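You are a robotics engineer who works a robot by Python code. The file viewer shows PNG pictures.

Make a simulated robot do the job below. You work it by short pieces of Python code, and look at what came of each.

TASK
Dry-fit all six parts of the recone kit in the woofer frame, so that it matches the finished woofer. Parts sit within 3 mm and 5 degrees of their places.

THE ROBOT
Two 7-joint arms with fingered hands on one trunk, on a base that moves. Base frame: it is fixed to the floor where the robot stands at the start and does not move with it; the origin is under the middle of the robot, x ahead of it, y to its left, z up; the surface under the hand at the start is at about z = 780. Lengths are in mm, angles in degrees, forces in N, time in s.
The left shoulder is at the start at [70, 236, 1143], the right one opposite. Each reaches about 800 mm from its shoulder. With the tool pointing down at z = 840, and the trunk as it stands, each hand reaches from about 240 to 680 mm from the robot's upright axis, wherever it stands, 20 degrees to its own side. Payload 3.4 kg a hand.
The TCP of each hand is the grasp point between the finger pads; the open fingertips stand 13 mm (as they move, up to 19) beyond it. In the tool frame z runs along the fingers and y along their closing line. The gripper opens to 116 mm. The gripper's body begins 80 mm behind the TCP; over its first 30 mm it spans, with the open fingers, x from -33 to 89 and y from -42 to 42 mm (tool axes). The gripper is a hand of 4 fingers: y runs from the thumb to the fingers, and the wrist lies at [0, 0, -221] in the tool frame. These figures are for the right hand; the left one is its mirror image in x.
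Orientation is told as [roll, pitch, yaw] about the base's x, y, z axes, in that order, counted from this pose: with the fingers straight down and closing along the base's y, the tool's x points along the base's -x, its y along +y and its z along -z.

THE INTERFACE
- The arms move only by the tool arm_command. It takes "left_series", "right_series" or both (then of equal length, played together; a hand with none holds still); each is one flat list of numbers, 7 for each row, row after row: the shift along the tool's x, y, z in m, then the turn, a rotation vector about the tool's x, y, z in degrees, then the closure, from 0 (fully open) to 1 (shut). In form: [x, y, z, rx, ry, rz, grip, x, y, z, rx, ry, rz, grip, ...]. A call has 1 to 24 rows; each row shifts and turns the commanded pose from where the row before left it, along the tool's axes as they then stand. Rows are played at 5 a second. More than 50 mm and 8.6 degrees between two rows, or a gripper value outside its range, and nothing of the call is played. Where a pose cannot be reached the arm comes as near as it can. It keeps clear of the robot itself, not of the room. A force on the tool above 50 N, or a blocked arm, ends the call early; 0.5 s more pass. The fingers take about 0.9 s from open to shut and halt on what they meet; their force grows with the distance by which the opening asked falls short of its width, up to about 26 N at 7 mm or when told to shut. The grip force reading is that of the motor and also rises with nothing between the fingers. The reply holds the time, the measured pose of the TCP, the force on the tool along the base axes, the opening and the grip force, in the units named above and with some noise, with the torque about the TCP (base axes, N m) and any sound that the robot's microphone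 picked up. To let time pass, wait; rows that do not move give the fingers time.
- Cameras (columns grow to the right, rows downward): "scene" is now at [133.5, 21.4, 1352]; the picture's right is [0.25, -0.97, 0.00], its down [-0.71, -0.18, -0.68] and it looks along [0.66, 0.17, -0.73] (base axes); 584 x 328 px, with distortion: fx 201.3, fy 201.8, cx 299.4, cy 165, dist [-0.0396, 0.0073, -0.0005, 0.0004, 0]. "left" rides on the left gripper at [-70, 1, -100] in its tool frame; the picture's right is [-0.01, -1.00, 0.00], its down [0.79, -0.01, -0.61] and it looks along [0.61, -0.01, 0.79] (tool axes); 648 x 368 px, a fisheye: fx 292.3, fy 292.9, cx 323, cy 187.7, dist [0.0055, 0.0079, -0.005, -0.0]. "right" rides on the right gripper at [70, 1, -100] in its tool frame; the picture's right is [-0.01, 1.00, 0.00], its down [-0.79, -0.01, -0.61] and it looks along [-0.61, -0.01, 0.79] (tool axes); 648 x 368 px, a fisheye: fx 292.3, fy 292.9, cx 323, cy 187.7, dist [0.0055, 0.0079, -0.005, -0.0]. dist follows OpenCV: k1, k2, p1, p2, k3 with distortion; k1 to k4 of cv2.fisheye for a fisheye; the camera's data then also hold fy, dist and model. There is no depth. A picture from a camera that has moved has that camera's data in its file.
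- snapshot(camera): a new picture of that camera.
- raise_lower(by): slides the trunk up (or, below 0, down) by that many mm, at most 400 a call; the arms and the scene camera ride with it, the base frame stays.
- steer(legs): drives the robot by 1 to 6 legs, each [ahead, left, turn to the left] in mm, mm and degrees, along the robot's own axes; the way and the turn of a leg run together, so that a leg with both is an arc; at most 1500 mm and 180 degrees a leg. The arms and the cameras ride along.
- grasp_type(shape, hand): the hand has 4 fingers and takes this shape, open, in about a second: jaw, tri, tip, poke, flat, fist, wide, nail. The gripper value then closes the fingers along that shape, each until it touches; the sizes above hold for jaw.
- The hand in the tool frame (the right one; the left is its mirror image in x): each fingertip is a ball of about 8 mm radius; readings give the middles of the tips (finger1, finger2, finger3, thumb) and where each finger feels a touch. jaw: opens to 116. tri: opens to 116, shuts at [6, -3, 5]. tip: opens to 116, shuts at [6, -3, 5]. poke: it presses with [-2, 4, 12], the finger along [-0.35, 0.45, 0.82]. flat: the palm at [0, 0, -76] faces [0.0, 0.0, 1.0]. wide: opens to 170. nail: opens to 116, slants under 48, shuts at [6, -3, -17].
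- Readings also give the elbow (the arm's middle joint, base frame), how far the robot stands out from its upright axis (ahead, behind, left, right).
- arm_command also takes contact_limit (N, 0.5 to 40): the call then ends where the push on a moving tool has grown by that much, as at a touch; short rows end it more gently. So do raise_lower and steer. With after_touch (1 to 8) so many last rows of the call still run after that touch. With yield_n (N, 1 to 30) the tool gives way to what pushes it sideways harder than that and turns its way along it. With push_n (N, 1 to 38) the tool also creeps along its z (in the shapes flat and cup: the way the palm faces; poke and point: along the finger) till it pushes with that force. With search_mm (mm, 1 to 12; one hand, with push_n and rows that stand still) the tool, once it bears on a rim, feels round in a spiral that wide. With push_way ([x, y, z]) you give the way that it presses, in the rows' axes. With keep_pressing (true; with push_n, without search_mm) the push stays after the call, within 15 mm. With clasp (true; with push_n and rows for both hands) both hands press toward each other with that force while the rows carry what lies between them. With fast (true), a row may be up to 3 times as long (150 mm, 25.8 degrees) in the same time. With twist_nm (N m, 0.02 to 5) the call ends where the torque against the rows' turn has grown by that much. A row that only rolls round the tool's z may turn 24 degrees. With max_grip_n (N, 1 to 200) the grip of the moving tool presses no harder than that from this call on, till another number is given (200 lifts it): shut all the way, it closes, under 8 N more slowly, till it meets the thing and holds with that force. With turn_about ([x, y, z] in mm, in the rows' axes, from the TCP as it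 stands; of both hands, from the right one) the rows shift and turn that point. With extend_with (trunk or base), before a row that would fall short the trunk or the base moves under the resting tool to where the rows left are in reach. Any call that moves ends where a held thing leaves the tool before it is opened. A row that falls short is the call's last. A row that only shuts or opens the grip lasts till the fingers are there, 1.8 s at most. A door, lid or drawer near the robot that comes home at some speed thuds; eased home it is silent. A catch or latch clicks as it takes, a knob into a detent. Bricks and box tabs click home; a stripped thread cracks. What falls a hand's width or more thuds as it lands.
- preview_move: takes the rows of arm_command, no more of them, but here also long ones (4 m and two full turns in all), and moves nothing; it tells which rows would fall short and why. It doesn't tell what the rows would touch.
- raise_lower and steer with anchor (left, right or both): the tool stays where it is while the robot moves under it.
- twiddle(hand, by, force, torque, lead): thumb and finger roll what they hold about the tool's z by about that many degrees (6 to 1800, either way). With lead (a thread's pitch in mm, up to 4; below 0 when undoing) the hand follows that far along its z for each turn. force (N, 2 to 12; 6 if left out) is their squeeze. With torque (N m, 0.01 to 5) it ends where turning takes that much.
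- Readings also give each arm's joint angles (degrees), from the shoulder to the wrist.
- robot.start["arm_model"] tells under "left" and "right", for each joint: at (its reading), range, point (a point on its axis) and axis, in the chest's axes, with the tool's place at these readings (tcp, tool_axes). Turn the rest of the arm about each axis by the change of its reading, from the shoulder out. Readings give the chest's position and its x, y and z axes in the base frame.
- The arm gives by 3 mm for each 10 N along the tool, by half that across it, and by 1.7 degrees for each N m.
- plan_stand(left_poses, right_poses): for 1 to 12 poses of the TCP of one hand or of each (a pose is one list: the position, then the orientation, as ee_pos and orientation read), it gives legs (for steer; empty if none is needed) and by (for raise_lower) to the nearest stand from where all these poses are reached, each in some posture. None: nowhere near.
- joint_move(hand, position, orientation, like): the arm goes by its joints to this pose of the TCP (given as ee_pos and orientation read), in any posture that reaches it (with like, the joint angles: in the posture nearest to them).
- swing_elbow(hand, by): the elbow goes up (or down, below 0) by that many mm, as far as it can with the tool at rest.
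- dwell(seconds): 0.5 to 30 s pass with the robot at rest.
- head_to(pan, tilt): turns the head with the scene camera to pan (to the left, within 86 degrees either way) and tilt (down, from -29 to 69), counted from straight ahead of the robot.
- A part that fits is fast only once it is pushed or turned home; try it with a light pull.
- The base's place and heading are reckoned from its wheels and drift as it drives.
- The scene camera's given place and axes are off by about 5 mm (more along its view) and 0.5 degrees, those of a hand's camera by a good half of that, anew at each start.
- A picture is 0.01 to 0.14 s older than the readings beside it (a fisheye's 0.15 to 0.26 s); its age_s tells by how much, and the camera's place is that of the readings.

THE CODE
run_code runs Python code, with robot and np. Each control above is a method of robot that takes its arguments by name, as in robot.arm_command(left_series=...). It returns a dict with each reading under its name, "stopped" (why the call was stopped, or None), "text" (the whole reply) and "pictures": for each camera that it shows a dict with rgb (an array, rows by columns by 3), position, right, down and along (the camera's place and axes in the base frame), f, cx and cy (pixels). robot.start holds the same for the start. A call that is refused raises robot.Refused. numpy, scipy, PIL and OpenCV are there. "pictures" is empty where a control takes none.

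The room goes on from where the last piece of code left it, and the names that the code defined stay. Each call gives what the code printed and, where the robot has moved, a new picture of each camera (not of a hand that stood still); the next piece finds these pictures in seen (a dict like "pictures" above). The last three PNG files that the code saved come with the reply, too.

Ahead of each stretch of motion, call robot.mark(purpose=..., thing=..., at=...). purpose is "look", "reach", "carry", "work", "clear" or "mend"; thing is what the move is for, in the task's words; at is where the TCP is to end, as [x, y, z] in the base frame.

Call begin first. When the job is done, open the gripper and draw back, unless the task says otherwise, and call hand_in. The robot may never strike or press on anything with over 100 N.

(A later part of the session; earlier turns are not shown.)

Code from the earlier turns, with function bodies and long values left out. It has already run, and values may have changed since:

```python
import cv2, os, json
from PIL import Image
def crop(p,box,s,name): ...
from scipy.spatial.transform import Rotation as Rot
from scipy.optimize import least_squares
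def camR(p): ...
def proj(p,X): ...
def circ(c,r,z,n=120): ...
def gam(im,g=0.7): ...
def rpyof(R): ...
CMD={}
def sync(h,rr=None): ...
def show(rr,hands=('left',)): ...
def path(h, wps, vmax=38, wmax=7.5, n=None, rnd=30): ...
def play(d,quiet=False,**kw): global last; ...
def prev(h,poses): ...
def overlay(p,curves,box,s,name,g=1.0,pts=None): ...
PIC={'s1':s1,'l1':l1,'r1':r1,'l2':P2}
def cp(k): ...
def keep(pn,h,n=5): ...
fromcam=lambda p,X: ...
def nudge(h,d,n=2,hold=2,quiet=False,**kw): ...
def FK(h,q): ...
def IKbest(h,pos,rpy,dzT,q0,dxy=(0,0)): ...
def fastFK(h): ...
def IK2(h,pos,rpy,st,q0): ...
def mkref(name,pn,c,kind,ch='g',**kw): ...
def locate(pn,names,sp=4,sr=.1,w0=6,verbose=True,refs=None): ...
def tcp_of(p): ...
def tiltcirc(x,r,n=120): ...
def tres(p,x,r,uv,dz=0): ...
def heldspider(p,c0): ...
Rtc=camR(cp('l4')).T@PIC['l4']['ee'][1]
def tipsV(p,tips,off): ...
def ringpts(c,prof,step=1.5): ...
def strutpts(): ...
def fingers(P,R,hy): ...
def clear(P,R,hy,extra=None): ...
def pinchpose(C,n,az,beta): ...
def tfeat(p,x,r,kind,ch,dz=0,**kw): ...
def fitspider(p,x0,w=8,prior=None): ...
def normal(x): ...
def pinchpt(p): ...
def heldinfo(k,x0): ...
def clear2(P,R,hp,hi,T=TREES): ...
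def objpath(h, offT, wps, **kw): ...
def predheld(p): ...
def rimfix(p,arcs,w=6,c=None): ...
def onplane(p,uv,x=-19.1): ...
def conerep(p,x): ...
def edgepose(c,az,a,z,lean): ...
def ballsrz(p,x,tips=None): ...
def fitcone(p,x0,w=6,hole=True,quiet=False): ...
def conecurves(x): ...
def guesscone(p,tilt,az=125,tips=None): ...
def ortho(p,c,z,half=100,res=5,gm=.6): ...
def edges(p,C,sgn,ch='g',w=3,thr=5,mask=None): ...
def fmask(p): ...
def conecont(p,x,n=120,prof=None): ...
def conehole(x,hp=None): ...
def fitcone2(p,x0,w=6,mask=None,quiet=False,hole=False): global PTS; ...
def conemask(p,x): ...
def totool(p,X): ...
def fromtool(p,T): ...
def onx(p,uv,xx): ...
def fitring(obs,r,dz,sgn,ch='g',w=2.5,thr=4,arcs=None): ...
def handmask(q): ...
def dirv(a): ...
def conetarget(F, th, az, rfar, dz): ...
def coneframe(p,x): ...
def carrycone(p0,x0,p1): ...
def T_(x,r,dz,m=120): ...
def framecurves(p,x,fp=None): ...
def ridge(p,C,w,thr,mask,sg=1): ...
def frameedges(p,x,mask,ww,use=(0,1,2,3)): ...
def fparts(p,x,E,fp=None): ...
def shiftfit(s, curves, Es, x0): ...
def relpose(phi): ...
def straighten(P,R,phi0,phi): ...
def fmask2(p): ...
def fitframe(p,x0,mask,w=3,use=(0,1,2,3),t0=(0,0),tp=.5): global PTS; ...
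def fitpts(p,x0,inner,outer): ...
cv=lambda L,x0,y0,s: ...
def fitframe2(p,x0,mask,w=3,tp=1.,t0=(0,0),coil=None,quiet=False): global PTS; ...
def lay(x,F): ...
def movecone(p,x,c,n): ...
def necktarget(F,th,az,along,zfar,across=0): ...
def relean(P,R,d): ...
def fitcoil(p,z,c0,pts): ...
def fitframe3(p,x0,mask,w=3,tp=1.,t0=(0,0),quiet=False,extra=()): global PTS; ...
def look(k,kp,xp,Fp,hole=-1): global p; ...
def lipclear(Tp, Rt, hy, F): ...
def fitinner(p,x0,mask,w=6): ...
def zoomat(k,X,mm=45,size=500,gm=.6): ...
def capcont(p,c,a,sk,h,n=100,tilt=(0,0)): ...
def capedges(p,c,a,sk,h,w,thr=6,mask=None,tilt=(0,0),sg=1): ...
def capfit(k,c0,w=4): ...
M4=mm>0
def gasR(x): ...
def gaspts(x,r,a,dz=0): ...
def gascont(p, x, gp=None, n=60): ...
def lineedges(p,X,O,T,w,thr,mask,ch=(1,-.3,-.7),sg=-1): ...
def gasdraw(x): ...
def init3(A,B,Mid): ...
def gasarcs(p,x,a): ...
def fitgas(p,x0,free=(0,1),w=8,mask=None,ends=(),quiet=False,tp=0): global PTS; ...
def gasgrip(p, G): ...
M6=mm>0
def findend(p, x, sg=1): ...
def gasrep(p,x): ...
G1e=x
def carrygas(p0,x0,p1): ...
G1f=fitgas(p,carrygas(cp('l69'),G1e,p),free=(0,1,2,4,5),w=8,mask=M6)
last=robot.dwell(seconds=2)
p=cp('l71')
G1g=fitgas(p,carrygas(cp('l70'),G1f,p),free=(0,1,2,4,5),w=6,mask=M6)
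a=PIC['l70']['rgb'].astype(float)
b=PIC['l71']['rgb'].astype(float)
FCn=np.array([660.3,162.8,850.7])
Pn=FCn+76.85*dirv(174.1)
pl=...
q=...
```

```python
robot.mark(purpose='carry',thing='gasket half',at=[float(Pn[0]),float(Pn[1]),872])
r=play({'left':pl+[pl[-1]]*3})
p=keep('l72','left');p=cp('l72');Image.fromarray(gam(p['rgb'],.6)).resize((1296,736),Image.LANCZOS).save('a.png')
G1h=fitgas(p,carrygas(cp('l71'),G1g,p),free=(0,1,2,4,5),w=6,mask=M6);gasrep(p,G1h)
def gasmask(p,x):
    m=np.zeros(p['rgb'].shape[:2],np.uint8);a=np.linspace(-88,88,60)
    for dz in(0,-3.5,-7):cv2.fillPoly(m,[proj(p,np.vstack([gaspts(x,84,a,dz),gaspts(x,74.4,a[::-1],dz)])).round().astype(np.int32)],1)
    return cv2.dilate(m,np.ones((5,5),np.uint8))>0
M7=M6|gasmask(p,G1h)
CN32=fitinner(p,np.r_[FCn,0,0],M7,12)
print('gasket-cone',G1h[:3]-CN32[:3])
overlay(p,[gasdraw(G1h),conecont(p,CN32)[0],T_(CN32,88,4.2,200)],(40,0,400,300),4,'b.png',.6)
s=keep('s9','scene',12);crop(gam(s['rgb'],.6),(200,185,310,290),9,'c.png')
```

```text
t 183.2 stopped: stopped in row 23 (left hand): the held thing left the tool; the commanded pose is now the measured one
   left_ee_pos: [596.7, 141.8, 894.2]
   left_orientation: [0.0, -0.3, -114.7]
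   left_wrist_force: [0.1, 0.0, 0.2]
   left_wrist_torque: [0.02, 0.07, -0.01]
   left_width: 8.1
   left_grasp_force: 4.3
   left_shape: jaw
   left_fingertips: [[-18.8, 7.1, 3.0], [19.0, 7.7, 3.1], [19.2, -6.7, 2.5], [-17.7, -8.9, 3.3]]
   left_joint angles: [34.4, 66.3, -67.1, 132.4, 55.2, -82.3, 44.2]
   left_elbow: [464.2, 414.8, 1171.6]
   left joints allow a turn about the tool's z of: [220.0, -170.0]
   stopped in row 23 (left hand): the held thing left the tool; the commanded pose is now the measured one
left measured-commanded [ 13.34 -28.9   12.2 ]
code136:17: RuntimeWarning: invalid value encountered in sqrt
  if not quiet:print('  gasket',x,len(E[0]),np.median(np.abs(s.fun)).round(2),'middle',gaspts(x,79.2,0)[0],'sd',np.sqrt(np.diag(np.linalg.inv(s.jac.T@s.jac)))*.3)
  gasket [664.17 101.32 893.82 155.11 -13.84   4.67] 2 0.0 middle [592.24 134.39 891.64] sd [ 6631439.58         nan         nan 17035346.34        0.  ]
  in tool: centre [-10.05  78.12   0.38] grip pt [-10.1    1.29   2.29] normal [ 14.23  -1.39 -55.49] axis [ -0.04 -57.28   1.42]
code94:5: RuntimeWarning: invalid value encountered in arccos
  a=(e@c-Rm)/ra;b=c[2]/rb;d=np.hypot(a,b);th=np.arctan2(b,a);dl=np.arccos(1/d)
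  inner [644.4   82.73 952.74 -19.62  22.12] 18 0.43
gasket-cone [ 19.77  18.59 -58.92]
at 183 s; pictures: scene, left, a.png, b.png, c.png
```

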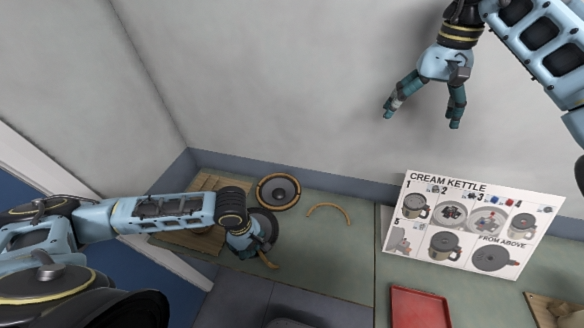

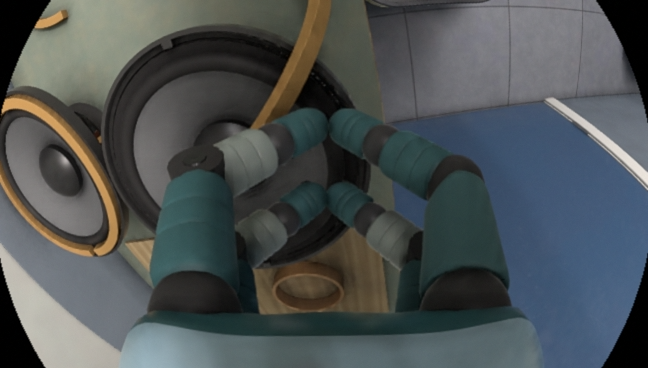

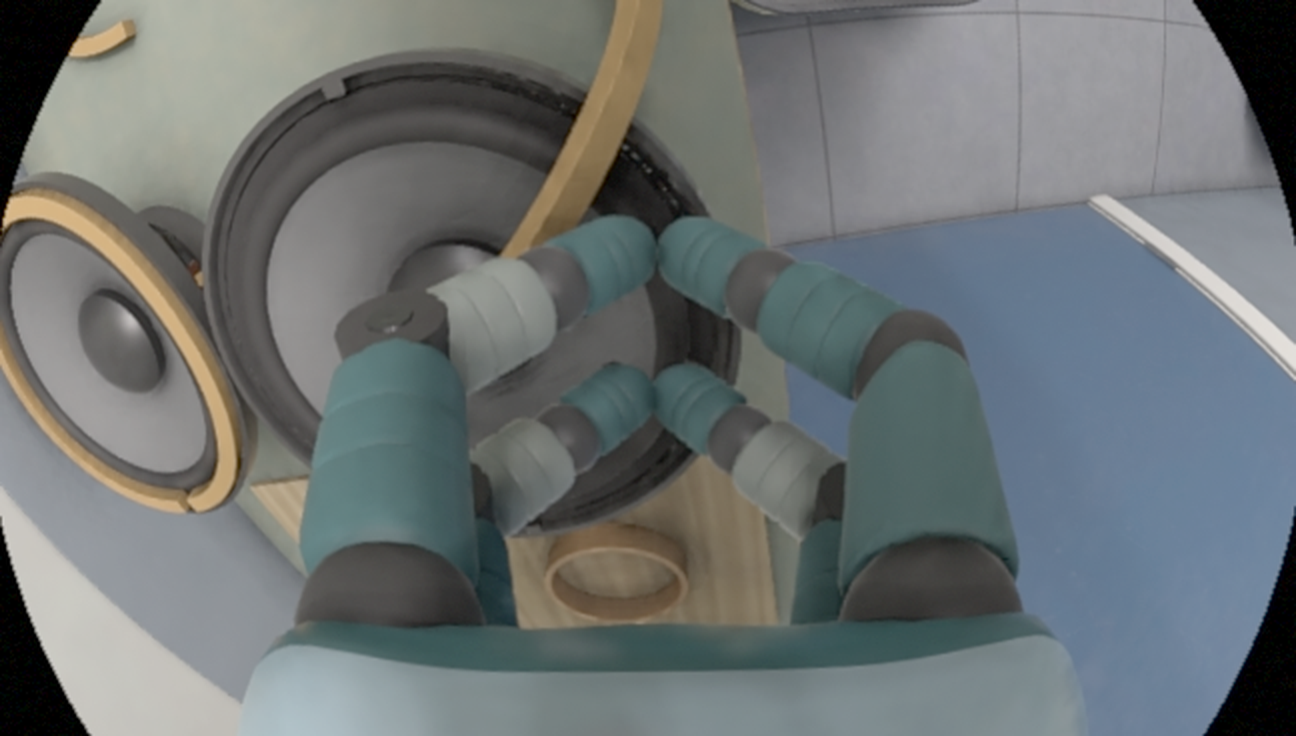

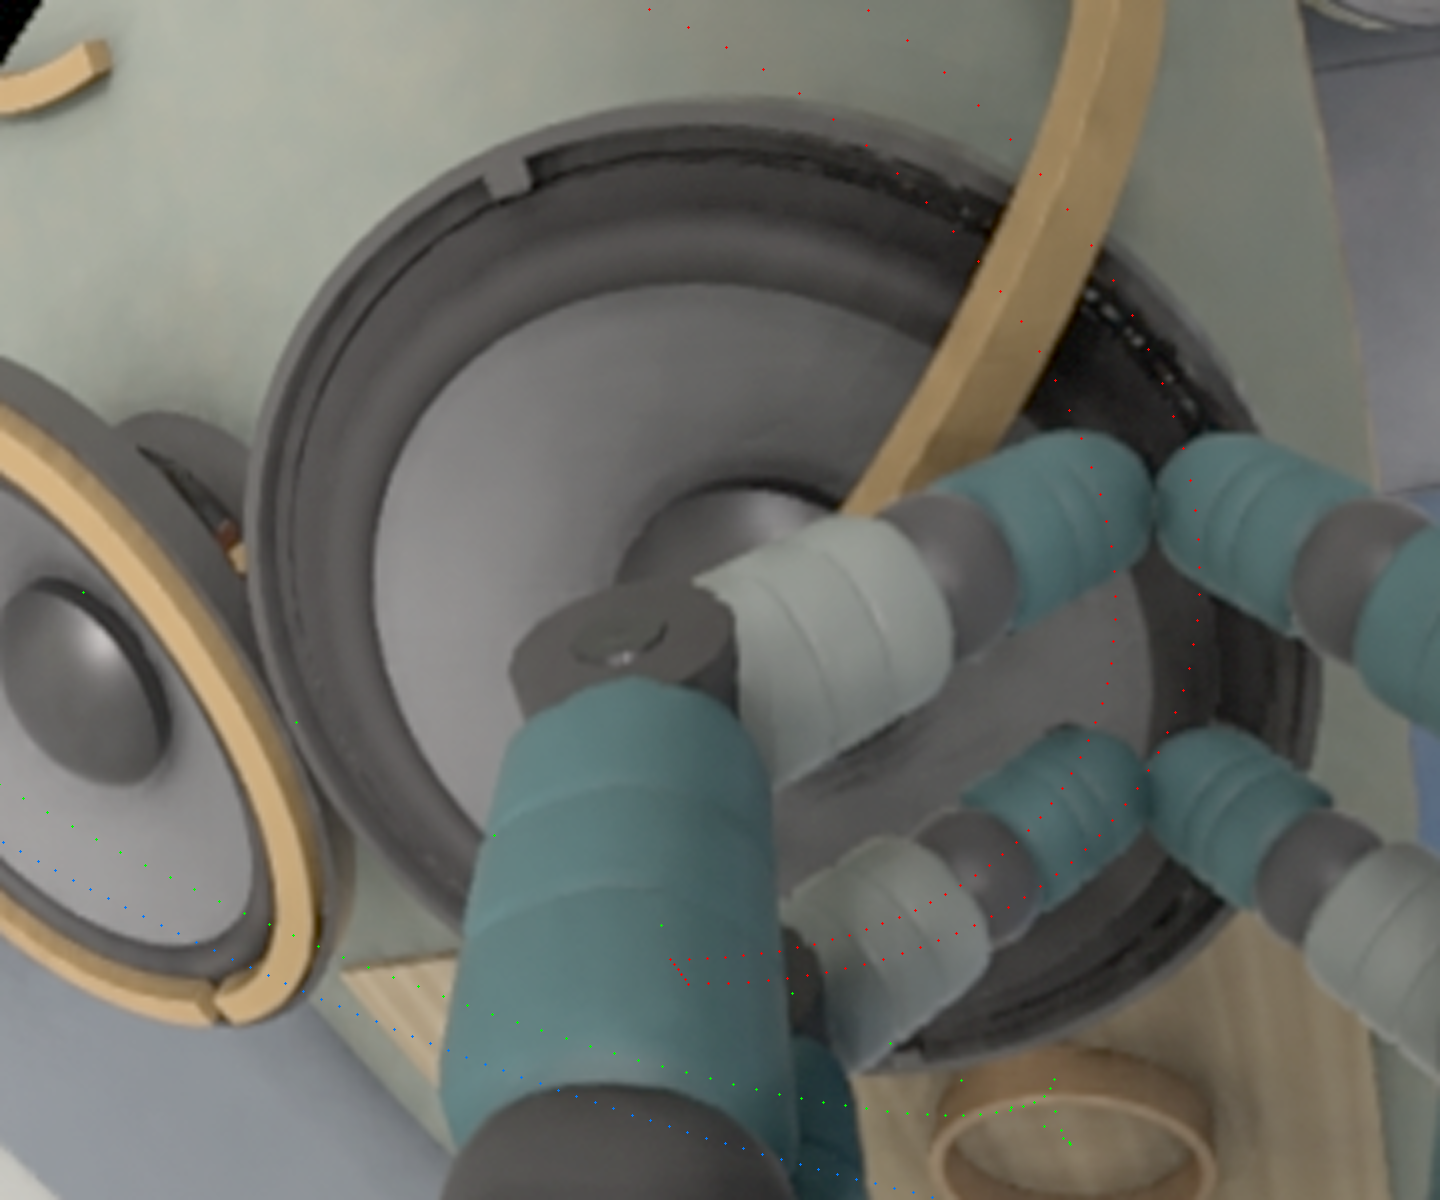

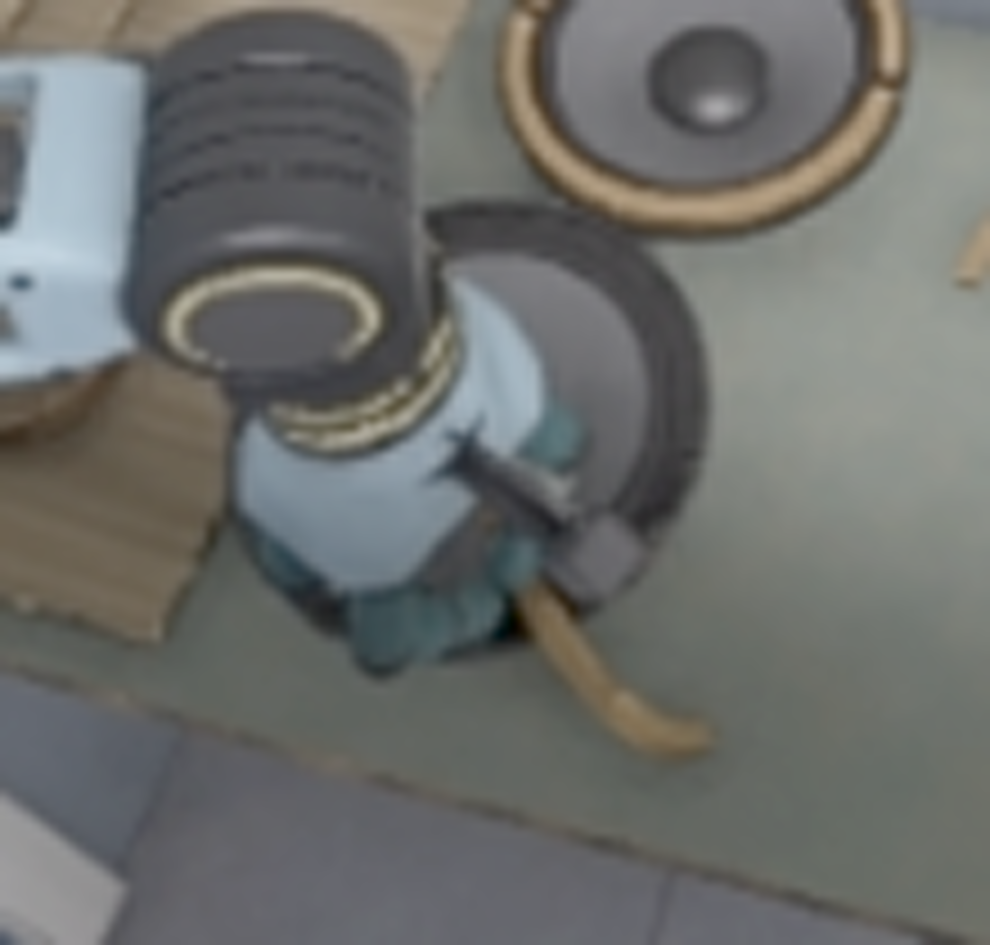

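```python
print(last['text'][-600:])
s=cp('s9');p=cp('l72')
crop(gam(s['rgb'],.6),(245,238,290,278),22,'c.png');crop(gam(p['rgb'],.6),(220,0,360,150),7,'b.png')
def gpose(v):return v[:3],Rot.from_rotvec(v[3:]).as_matrix()
def gline(v,a,r=79.2,dz=0):
    c,R=gpose(v);a=np.radians(np.atleast_1d(a));return c+np.c_[r*np.cos(a),r*np.sin(a),0*a+dz]@R.T
cl=cv([(1118,5),(1085,150),(1025,280),(960,400),(905,490)],40,0,4)
cs=cv([(540,605),(580,660),(620,715),(660,738)],200,185,9);ce=cv([(703,737)],200,185,9)[0]
def res(v):
    A=gline(v,np.linspace(-86.8,86.8,400));o=[]
    for q,pts,wt in((p,cl,.5),(s,cs,2)):
        U=proj(q,A)
        for u in pts:
            i=np.clip(np.linalg.norm(U-u,axis=1).argmin(),1,398);t=U[i+1]-U[i-1];t/=np.linalg.norm(t);o.append(wt*(t[0]*(u[1]-U[i,1])-t[1]*(u[0]-U[i,0])))
    o+=list((proj(s,A[:1])[0]-ce)*2);o.append((A[0,2]-783)*.5)
    return np.array(o)
rng=np.random.default_rng(0);sol=[]
for it in range(60):
    e0=np.array([600,10,783.]);e1=np.array([650,150,840.])+rng.normal(0,15,3);y=e1-e0;y/=np.linalg.norm(y);up=np.array([0,0,1.])+rng.normal(0,.6,3);x=up-y*(up@y);x/=np.linalg.norm(x)
    v0=np.r_[e0+y*79,Rot.from_matrix(np.c_[x,y,np.cross(x,y)]).as_rotvec()]
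    r_=least_squares(res,v0,x_scale=[10,10,10,.1,.1,.1],diff_step=1e-4,max_nfev=60);sol.append((r_.cost,r_.x))
sol.sort(key=lambda t:t[0])
for c_,v in sol[:8]:print(round(c_,2),gline(v,[-86.8,0,86.8]).round(1).tolist(),gpose(v)[1][:,2].round(2))
GV=sol[0][1]
```

```text
[-19.5, -66.5, 5.6], [19.1, -65.6, 4.4]]
right_joint angles: [103.4, 19.0, -72.7, 59.6, -89.8, 114.9, 132.6]
right_elbow: [568.5, -375.0, 1346.8]
left joints allow a turn about the tool's z of: [220.0, -170.0]
trunk travel left (down, up): [-783.0, 157.0]
robot x, y, heading: [268.9, -46.3, -5.0]
stands out: [605.0, 263.0, 544.0, 373.0]
chest position: [272.8, -47.6, 1275.5]
chest axes: [[0.9963, -0.086, -0.0028], [0.086, 0.9963, -0.0005], [0.0028, 0.0003, 1.0]]
head pan, tilt: [14.3, 47.0]
stopped in row 23 (left hand): the held thing left the tool; the commanded pose is now the measured one
14.44 [[582.2, 60.5, 782.6], [611.6, 115.9, 871.6], [716.1, 120.6, 841.7]] [-0.18  0.86 -0.48]
14.44 [[582.2, 60.5, 782.6], [611.6, 115.9, 871.6], [716.1, 120.6, 841.7]] [-0.18  0.86 -0.48]
14.44 [[582.2, 60.5, 782.6], [611.6, 115.9, 871.6], [716.1, 120.6, 841.7]] [-0.18  0.86 -0.48]
14.44 [[582.2, 60.5, 782.6], [611.6, 115.9, 871.6], [716.1, 120.6, 841.7]] [-0.18  0.86 -0.48]
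14.44 [[582.2, 60.5, 782.6], [611.6, 115.9, 871.6], [716.1, 120.6, 841.7]] [-0.18  0.86 -0.48]
14.44 [[582.2, 60.5, 782.6], [611.6, 115.9, 871.6], [716.1, 120.6, 841.7]] [-0.18  0.86 -0.48]
14.44 [[582.2, 60.5, 782.6], [611.6, 115.9, 871.6], [716.1, 120.6, 841.7]] [-0.18  0.86 -0.48]
14.44 [[582.2, 60.5, 782.6], [611.6, 115.9, 871.6], [716.1, 120.6, 841.7]] [-0.18  0.86 -0.48]
at 183 s; pictures: c.png, b.png
```

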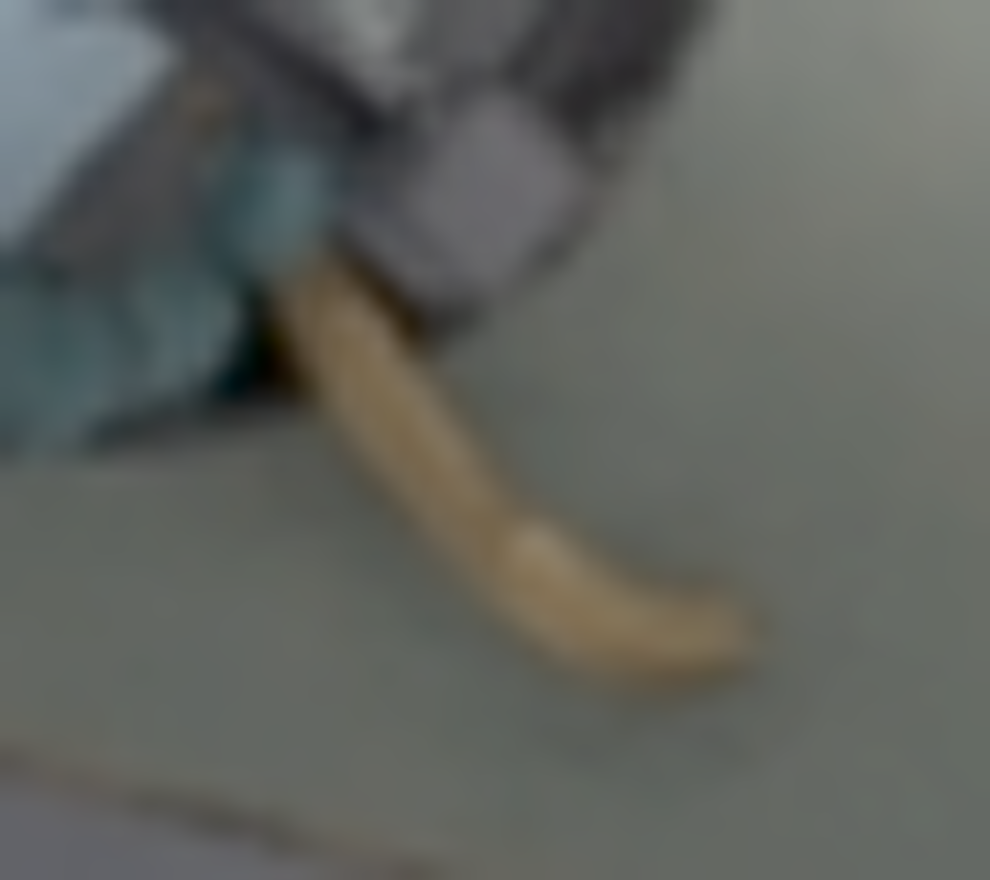

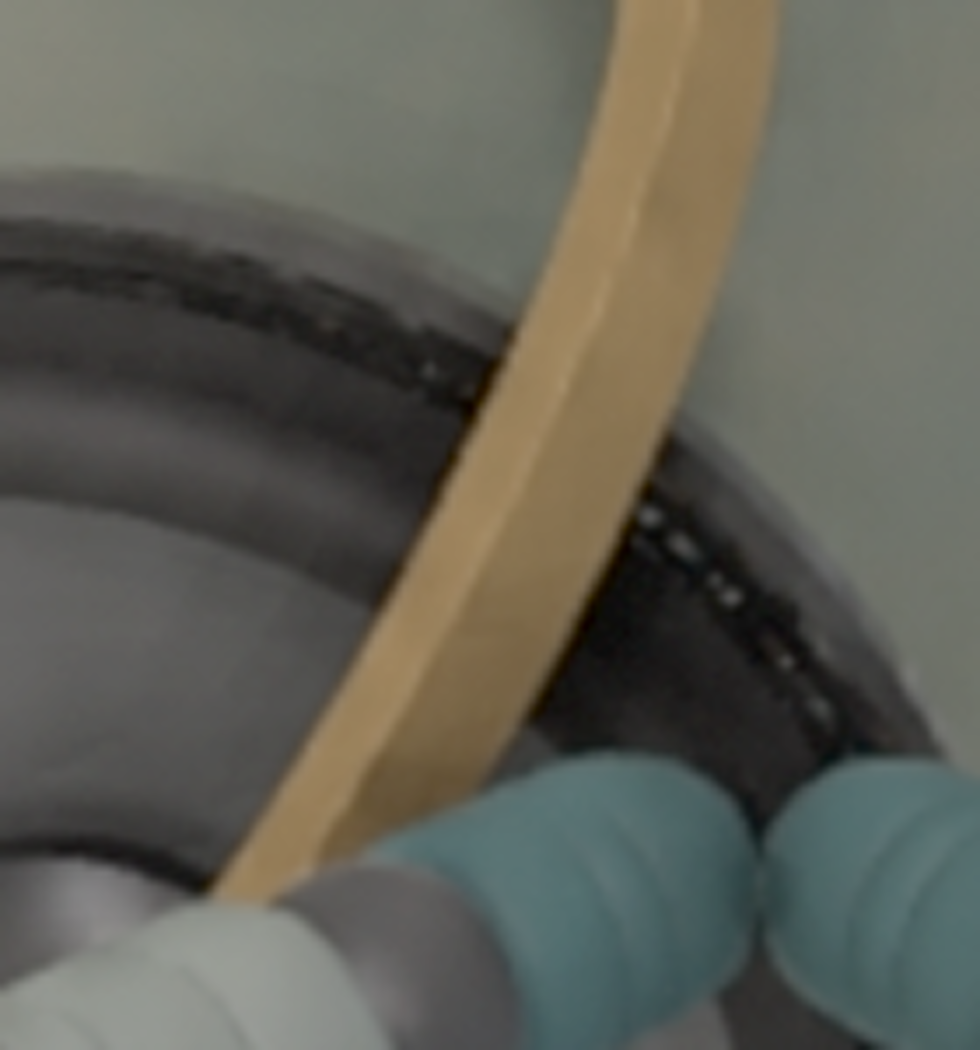

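```python
keep('l73','left');keep('s10','scene',12);keep('r2','right');p=cp('l73');s=cp('s10')
print(np.abs(PIC['l73']['rgb'].astype(float)-PIC['l72']['rgb'])[0:130,240:340].mean(),np.abs(PIC['s10']['rgb'].astype(float)-PIC['s9']['rgb'])[245:275,255:285].mean())
def res(v):
    A=gline(v,np.linspace(-86.8,86.8,400));o=[]
    for q,pts,wt in((p,cl,.5),(s,cs,2)):
        U=proj(q,A)
        for u in pts:
            i=np.clip(np.linalg.norm(U-u,axis=1).argmin(),1,398);t=U[i+1]-U[i-1];t/=np.linalg.norm(t);o.append(wt*(t[0]*(u[1]-U[i,1])-t[1]*(u[0]-U[i,0])))
    o+=list((proj(s,A[:1])[0]-ce)*2)
    return np.array(o)
sol=[]
for it in range(60):
    e0=np.array([570,50,810.])+rng.normal(0,15,3);e1=np.array([650,150,840.])+rng.normal(0,15,3);y=e1-e0;y/=np.linalg.norm(y);up=np.array([0,0,1.])+rng.normal(0,.8,3);x=up-y*(up@y);x/=np.linalg.norm(x)
    v0=np.r_[e0+y*79,Rot.from_matrix(np.c_[x,y,np.cross(x,y)]).as_rotvec()]
    r_=least_squares(res,v0,x_scale=[10,10,10,.1,.1,.1],diff_step=1e-4,max_nfev=60);sol.append((r_.cost,r_.x))
sol.sort(key=lambda t:t[0])
for c_,v in sol[:30:4]:print(round(c_,2),gline(v,[-86.8,0,86.8]).round(1).tolist(),gpose(v)[1][:,2].round(2))
GV=sol[0][1]
def gwire(v):
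    a=np.linspace(-86.8,86.8,80);return [gline(v,a,r_,dz) for r_ in(75,83.4) for dz in(-3.5,3.5)]
overlay(p,gwire(GV),(160,0,400,240),4,'b.png',.6);overlay(s,gwire(GV),(230,215,295,280),15,'c.png',.6)
Image.fromarray(gam(PIC['r2']['rgb'],.7)).resize((1296,736),Image.LANCZOS).save('a.png')
```

```text
1.074025641025641 0.23814814814814814
5.52 [[566.5, 51.7, 848.4], [623.2, 130.2, 798.6], [698.8, 133.6, 876.8]] [ 0.53 -0.69 -0.49]
5.52 [[566.5, 51.7, 848.4], [623.2, 130.2, 798.6], [698.8, 133.6, 876.8]] [ 0.53 -0.69 -0.48]
5.52 [[566.5, 51.7, 848.4], [623.2, 130.2, 798.6], [698.8, 133.6, 876.8]] [ 0.53 -0.69 -0.49]
5.52 [[566.5, 51.8, 848.4], [623.2, 130.2, 798.6], [698.8, 133.6, 876.8]] [ 0.53 -0.69 -0.49]
5.52 [[566.5, 51.7, 848.4], [623.2, 130.2, 798.6], [698.8, 133.6, 876.8]] [ 0.53 -0.69 -0.48]
13.63 [[587.0, 62.6, 766.9], [605.0, 113.3, 861.5], [709.6, 132.5, 838.3]] [-0.25  0.87 -0.42]
13.63 [[587.0, 62.6, 766.8], [605.0, 113.3, 861.5], [709.6, 132.5, 838.2]] [-0.25  0.87 -0.42]
13.63 [[587.0, 62.6, 766.8], [605.0, 113.3, 861.5], [709.6, 132.5, 838.2]] [-0.25  0.87 -0.42]
at 183 s; pictures: b.png, c.png, a.png
```

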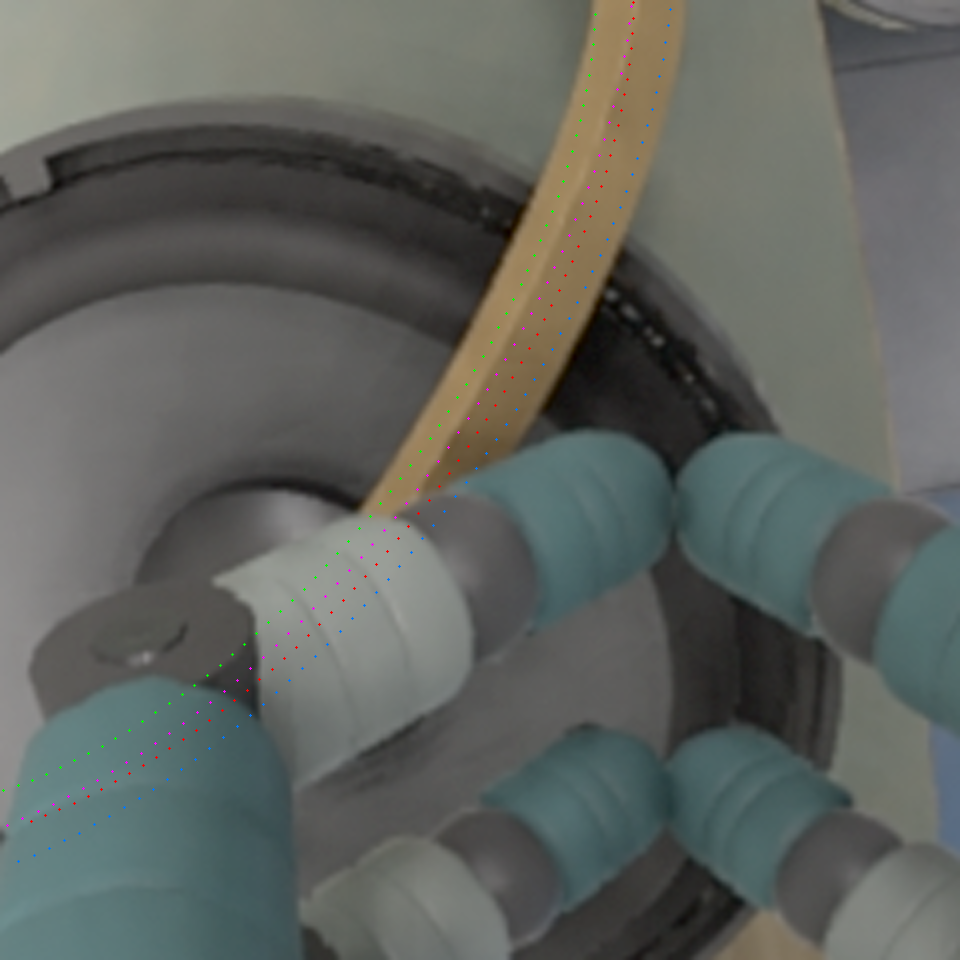

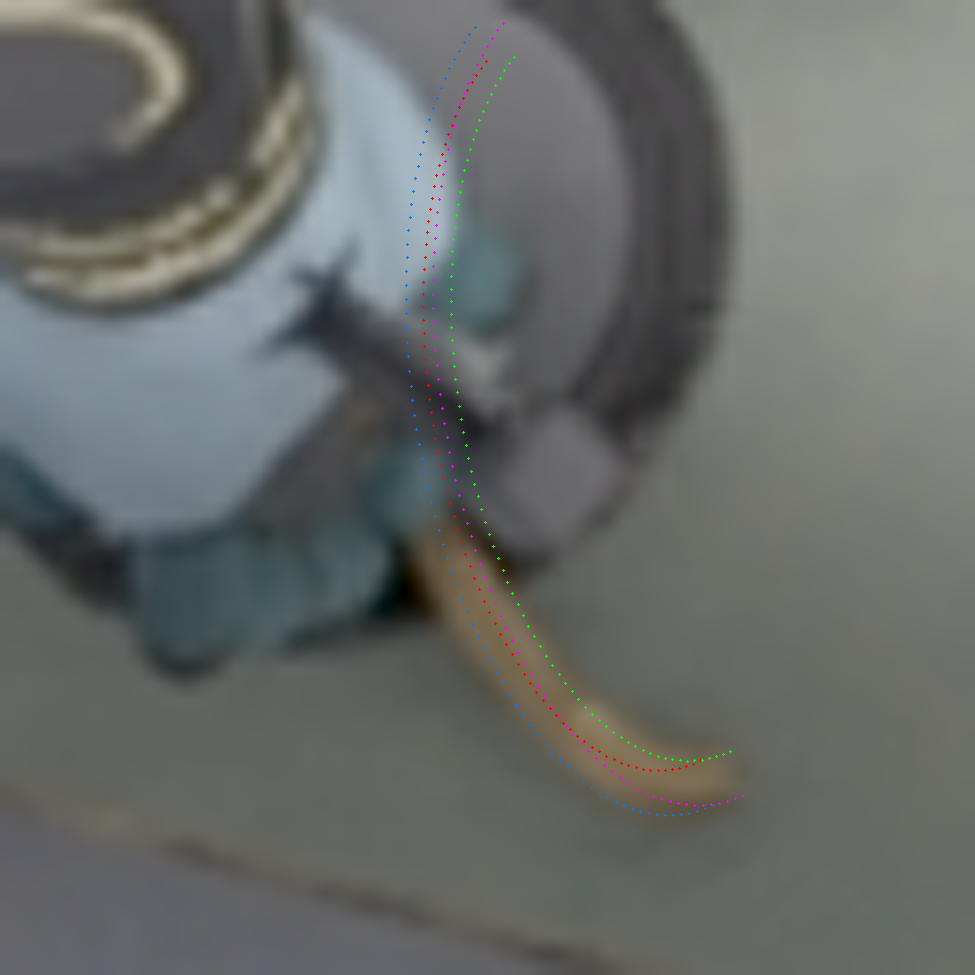

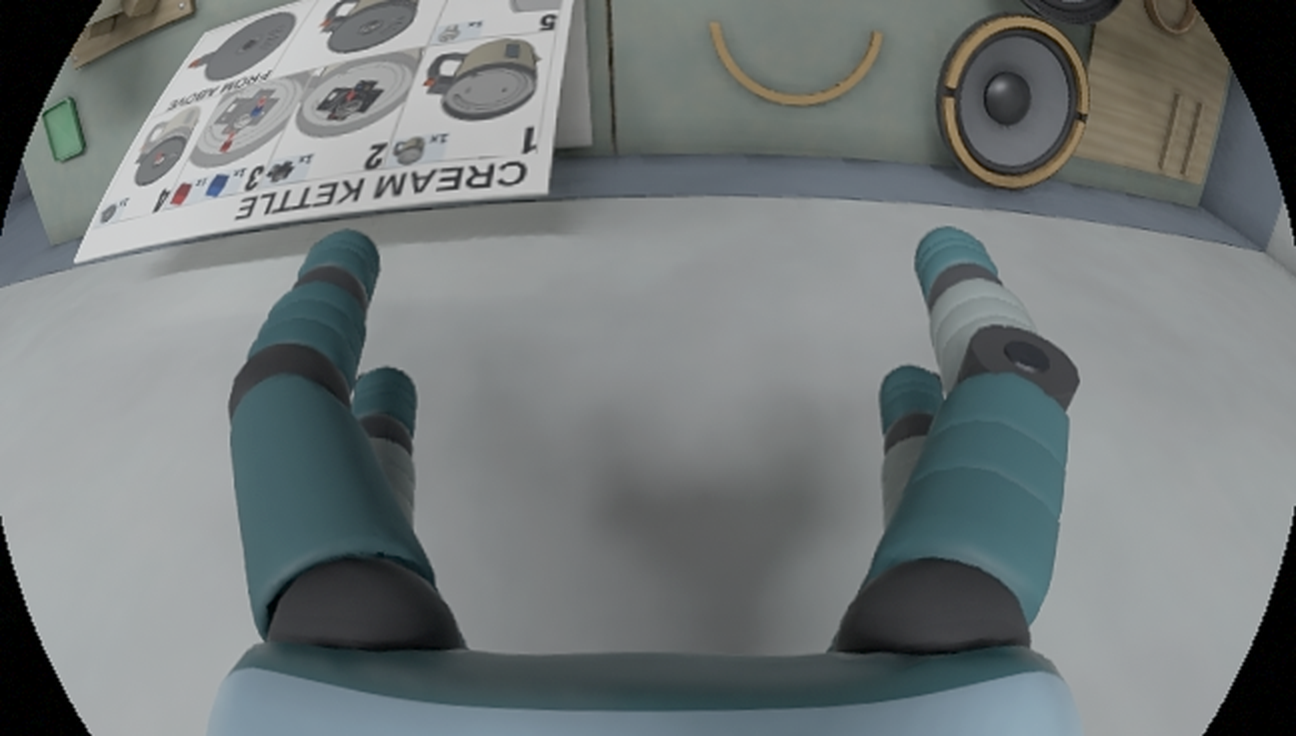

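```python
eL=cv([(617,5),(590,150),(520,330),(450,480),(385,600),(300,755),(215,895)],220,0,7)
eM=cv([(695,5),(640,200),(590,330),(510,490),(400,700),(320,855)],220,0,7)
eR=cv([(780,5),(745,200),(705,330),(665,440),(600,580),(520,725)],220,0,7)
cs=cv([(320,300),(400,420),(480,540),(560,610),(660,640)],245,238,22);ce=cv([(735,630)],245,238,22)[0]
def dcurve(q,A,pts):
    U=proj(q,A);o=[]
    for u in pts:
        i=np.clip(np.linalg.norm(U-u,axis=1).argmin(),1,len(U)-2);t=U[i+1]-U[i-1];t/=np.linalg.norm(t);o.append(t[0]*(u[1]-U[i,1])-t[1]*(u[0]-U[i,0]))
    return o
aa=np.linspace(-86.8,86.8,300);SO=np.array([-2.,0,-.7])
def res(v,asg):
    o=[]
    for pts,(r_,dz) in zip((eL,eM,eR),asg):o+=dcurve(p,gline(v,aa,r_,dz),pts)
    A=gline(v,aa)+SO;o+=list(np.array(dcurve(s,A,cs))*1.5)+list((proj(s,A[3:4])[0]-ce)*1.)
    return np.array(o)
sol=[]
for asg in [((83.4,z),(83.4,-z),(75,-z)) for z in(3.5,-3.5)]+[((75,z),(83.4,z),(83.4,-z)) for z in(3.5,-3.5)]:
  for it in range(8):
    e0=np.array([590,55,785.])+rng.normal(0,5,3);e1=np.array([670,170,840.])+rng.normal(0,10,3);y=e1-e0;y/=np.linalg.norm(y);up=np.array([0,0,1.])+rng.normal(0,.3,3);x=up-y*(up@y);x/=np.linalg.norm(x)
    v0=np.r_[e0+y*79,Rot.from_matrix(np.c_[x,y,np.cross(x,y)]).as_rotvec()]
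    r_=least_squares(res,v0,args=(asg,),x_scale=[10,10,10,.1,.1,.1],diff_step=1e-4,max_nfev=60);sol.append((r_.cost,r_.x,asg))
sol.sort(key=lambda t:t[0])
for c_,v,asg in sol[::4]:print(round(c_,2),asg,gline(v,[-86.8,0,86.8]).round(1).tolist(),gpose(v)[1][:,2].round(2))
GV=sol[0][1]
overlay(p,gwire(GV),(160,0,400,240),4,'b.png',.6);overlay(s,[w_+SO for w_ in gwire(GV)],(230,215,295,280),15,'c.png',.6)
```

```text
14.28 ((75, -3.5), (83.4, -3.5), (83.4, 3.5)) [[588.9, 62.2, 780.0], [593.1, 102.8, 880.9], [694.0, 141.5, 867.7]] [-0.38  0.87 -0.33]
14.28 ((75, -3.5), (83.4, -3.5), (83.4, 3.5)) [[588.9, 62.3, 780.0], [593.1, 102.7, 880.9], [694.0, 141.5, 867.8]] [-0.38  0.87 -0.33]
33.2 ((75, 3.5), (83.4, 3.5), (83.4, -3.5)) [[553.8, 43.1, 893.1], [624.6, 123.4, 873.8], [683.9, 100.6, 962.2]] [ 0.56 -0.63 -0.54]
33.2 ((75, 3.5), (83.4, 3.5), (83.4, -3.5)) [[553.8, 43.4, 892.5], [625.1, 123.6, 874.3], [683.6, 99.8, 963.0]] [ 0.56 -0.62 -0.54]
472.08 ((83.4, -3.5), (83.4, 3.5), (75, 3.5)) [[554.8, 73.0, 862.5], [631.7, 148.9, 875.4], [615.7, 190.7, 776.2]] [-0.68  0.63  0.37]
472.11 ((83.4, -3.5), (83.4, 3.5), (75, 3.5)) [[554.4, 72.8, 862.2], [631.6, 148.4, 875.2], [616.0, 190.1, 775.9]] [-0.68  0.63  0.37]
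1024.1 ((75, 3.5), (83.4, 3.5), (83.4, -3.5)) [[664.6, 100.5, 213.3], [576.2, 87.7, 275.6], [616.1, 149.9, 355.5]] [-0.41  0.81 -0.42]
1261.45 ((83.4, 3.5), (83.4, -3.5), (75, -3.5)) [[647.1, 172.0, 293.4], [567.2, 100.0, 310.4], [593.2, 86.8, 415.2]] [-0.62  0.75  0.25]
at 183 s; pictures: b.png, c.png
```

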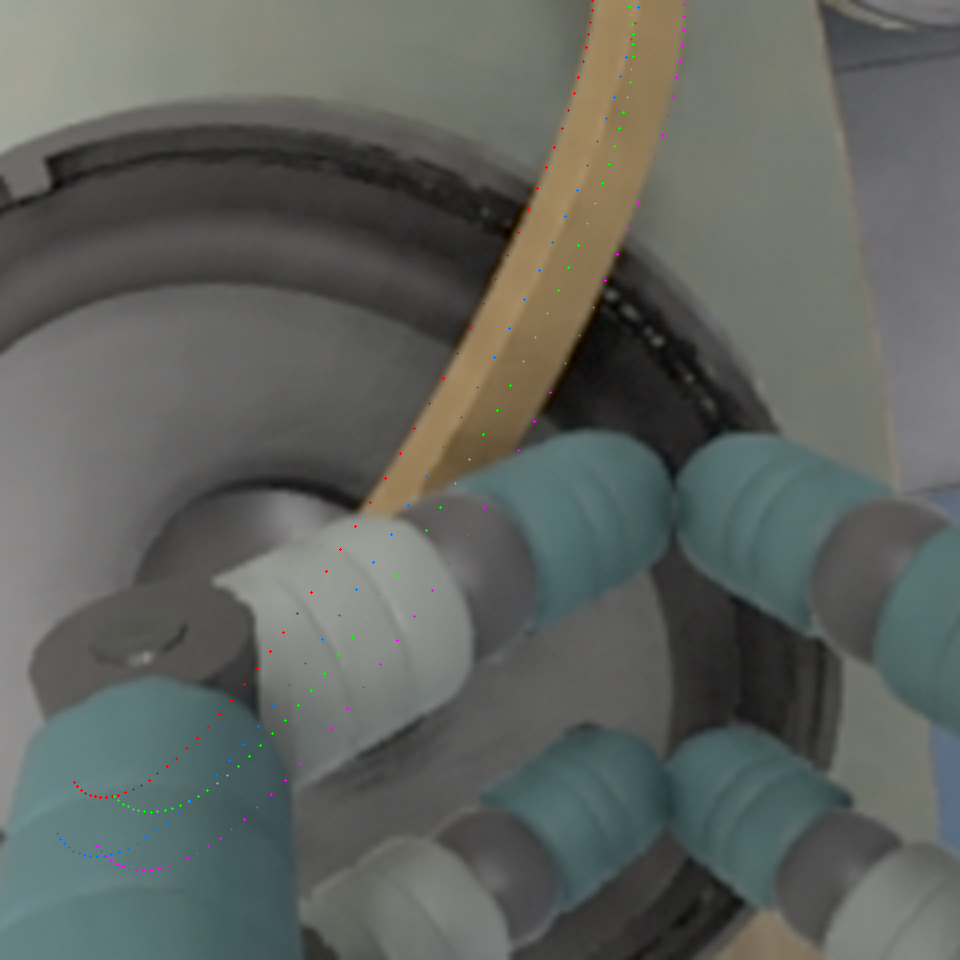

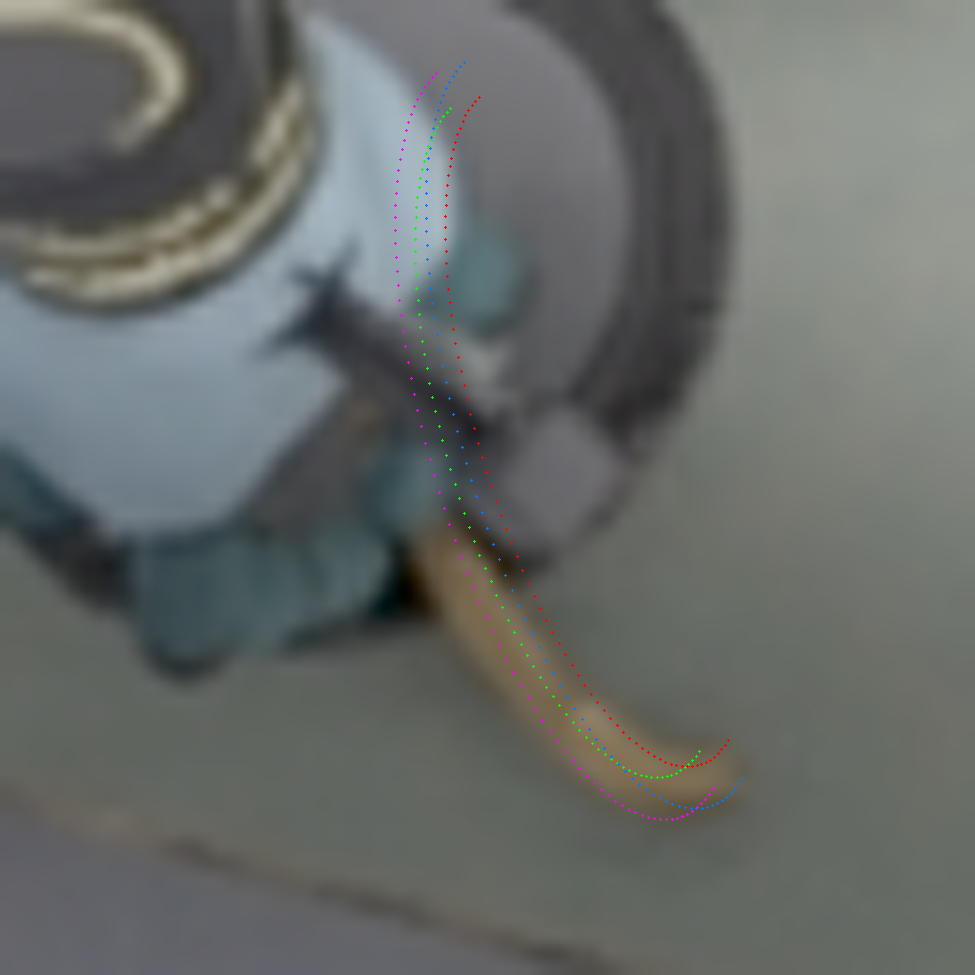

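```python
M7=M6.copy();M7[:135,245:340]=True
CN32=fitinner(p,np.r_[FCn,0,0],M7,12)
sm=np.ones(s['rgb'].shape[:2],bool);sm[205:243,261:290]=False;sm[205:216,250:290]=False
xc=CN32.copy()
for it in range(3):
    I,O=conecont(s,xc,200);E1=edges(s,I,-1,'g',2.5 if it==0 else 1.2,2,sm)
    d,v,m_,sd=shiftfit(s,[(I,1)],[E1],xc);xc[:3]+=d
print('scene shift',xc[:3]-CN32[:3],len(E1[0]),sd)
mk_=np.ones(M4.shape,bool);mk_[:,:105]=False
W=fitinner(p,[831,116,851,0,0],mk_,10);xw=W.copy()
for it in range(3):
    I,O=conecont(s,xw,200);E1=edges(s,I,-1,'g',2.5 if it==0 else 1.2,2,None)
    d,v,m_,sd=shiftfit(s,[(I,1)],[E1],xw);xw[:3]+=d
print('scene shift W',xw[:3]-W[:3],len(E1[0]),sd)
overlay(p,[circ(CN32,26.83,CN32[2]-15.3,90),circ(CN32,26.83,CN32[2]-22.5,90),conecont(p,CN32)[0]],(120,60,340,230),6,'b.png',.5)
SO=xw[:3]-W[:3]
sol=[]
asg=((75,-3.5),(83.4,-3.5),(83.4,3.5))
for wt in(0,.3,1.5):
    def res2(v):
        o=[]
        for pts,(r_,dz) in zip((eL,eM,eR),asg):o+=dcurve(p,gline(v,aa,r_,dz),pts)
        A=gline(v,aa)+SO;return np.array(o+list(np.array(dcurve(s,A,cs))*wt)+list((proj(s,A[3:4])[0]-ce)*1.))
    r_=least_squares(res2,GV,x_scale=[10,10,10,.1,.1,.1],diff_step=1e-4);v=r_.x;print(wt,r_.cost,gline(v,[-86.8,0,86.8]).round(1).tolist(),gpose(v)[1][:,2].round(2),r_.fun.round(1))
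```

```text
inner [636.86  86.34 922.76  -1.85  24.55] 22 0.58
scene shift [ 1.81 -1.77  0.29] 4 [3.39 1.17 0.3 ]
  inner [758.2  103.3  889.13  -7.92   7.89] 62 0.19
scene shift W [-6.19  2.03 -3.19] 38 [0.31 0.21 0.05]
0 1.2625782153425462 [[595.1, 60.2, 772.5], [585.8, 96.7, 874.6], [685.4, 140.7, 874.4]] [-0.38  0.86 -0.34] [-0.  -0.6 -0.3 -0.2  0.3  0.2  0.3  0.4  0.2 -0.2  0.5  0.4 -0.7 -0.1  0.5  0.1 -0.5 -0.5  0.2 -0.   0.   0.   0.   0.  -0.1 -0.1]
0.3 1.7004337470871638 [[595.1, 60.5, 772.9], [586.1, 96.9, 875.1], [685.7, 140.7, 874.7]] [-0.38  0.86 -0.34] [-0.1 -0.6 -0.3 -0.2  0.3  0.2  0.3  0.4  0.2 -0.2  0.5  0.4 -0.7 -0.1  0.5  0.1 -0.5 -0.4  0.2 -0.4  0.   0.2  0.4  0.7 -0.3 -0.1]
1.5 8.58660101156336 [[594.7, 64.2, 777.6], [588.3, 98.8, 880.6], [688.4, 141.5, 878.8]] [-0.38  0.87 -0.32] [-0.6 -0.6 -0.3 -0.3  0.2  0.1  0.4  0.2  0.1 -0.3  0.3  0.2 -0.9 -0.6  0.7  0.4 -0.1 -0.   0.7 -1.9  0.   0.8  2.   1.6 -1.5 -0.6]
at 183 s; pictures: b.png
```

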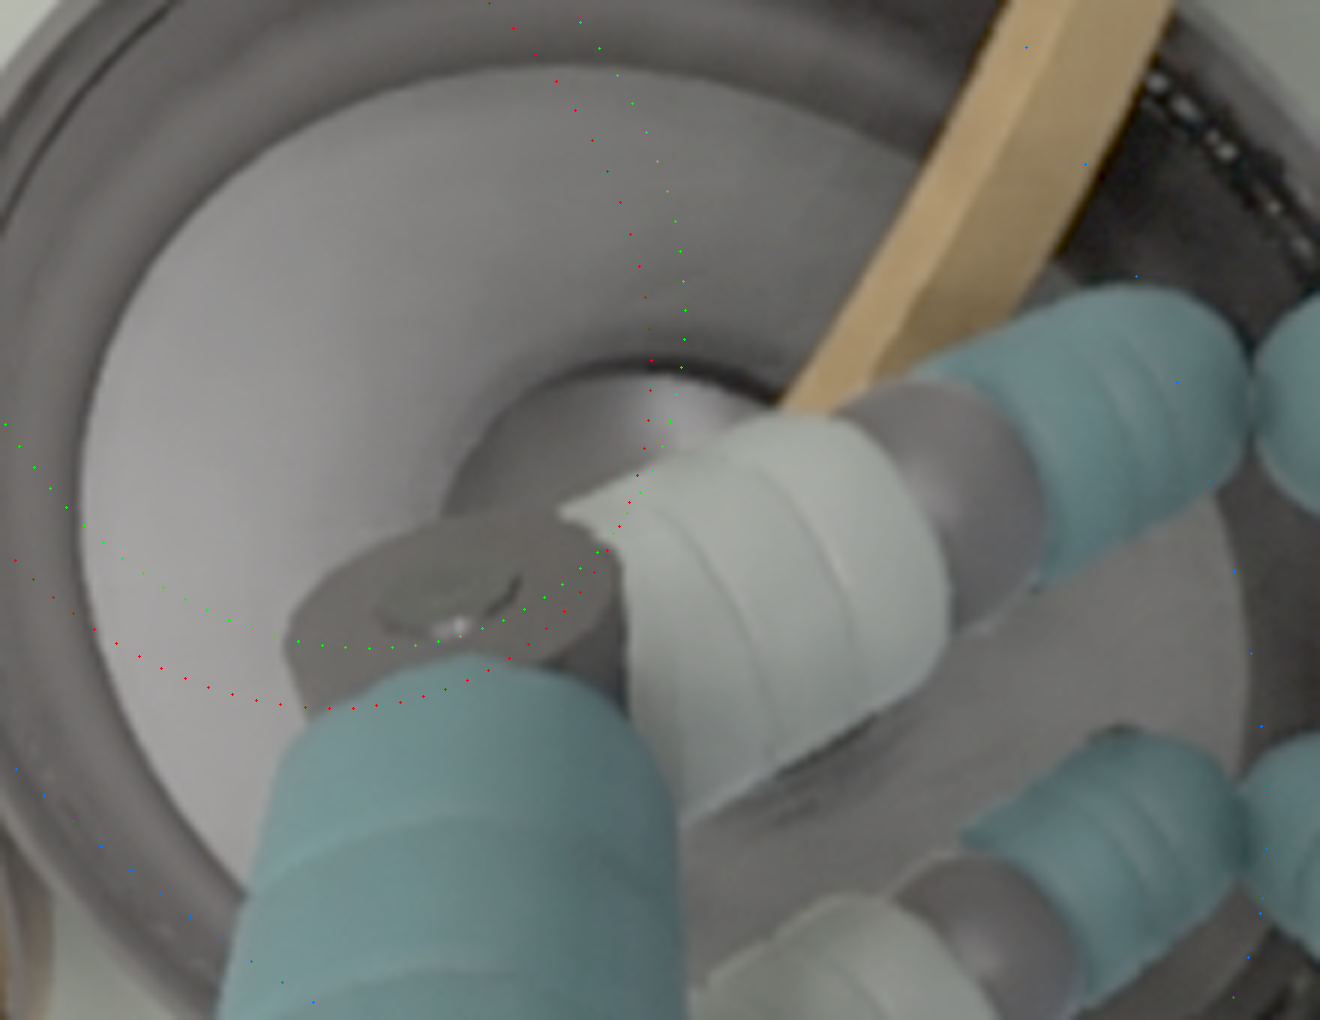

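```python
overlay(p,[conecont(p,np.r_[FCn,0,0])[0],conecont(p,np.array([831,116,851,0,0.]))[0]],(0,0,400,300),3,'b.png',.6)
x=fitpts(p,np.r_[FCn,0,0],cv([(580,65),(80,500),(200,210),(230,870),(900,155),(1250,690)],120,60,6),[])
CN32=fitinner(p,x,M7,3)
print(p['position'],rpyof(camR(p)@Rtc),tcp_of(p))
```

```text
[665.68 142.59 851.99  -0.35   0.47] 0.14103643706004007
  inner [665.87 142.55 852.86   0.77   0.86] 94 0.09
[570.11  79.53 994.42] [   0.15   -0.14 -114.74] [597.43 143.14 893.97]
at 183 s; pictures: b.png
```

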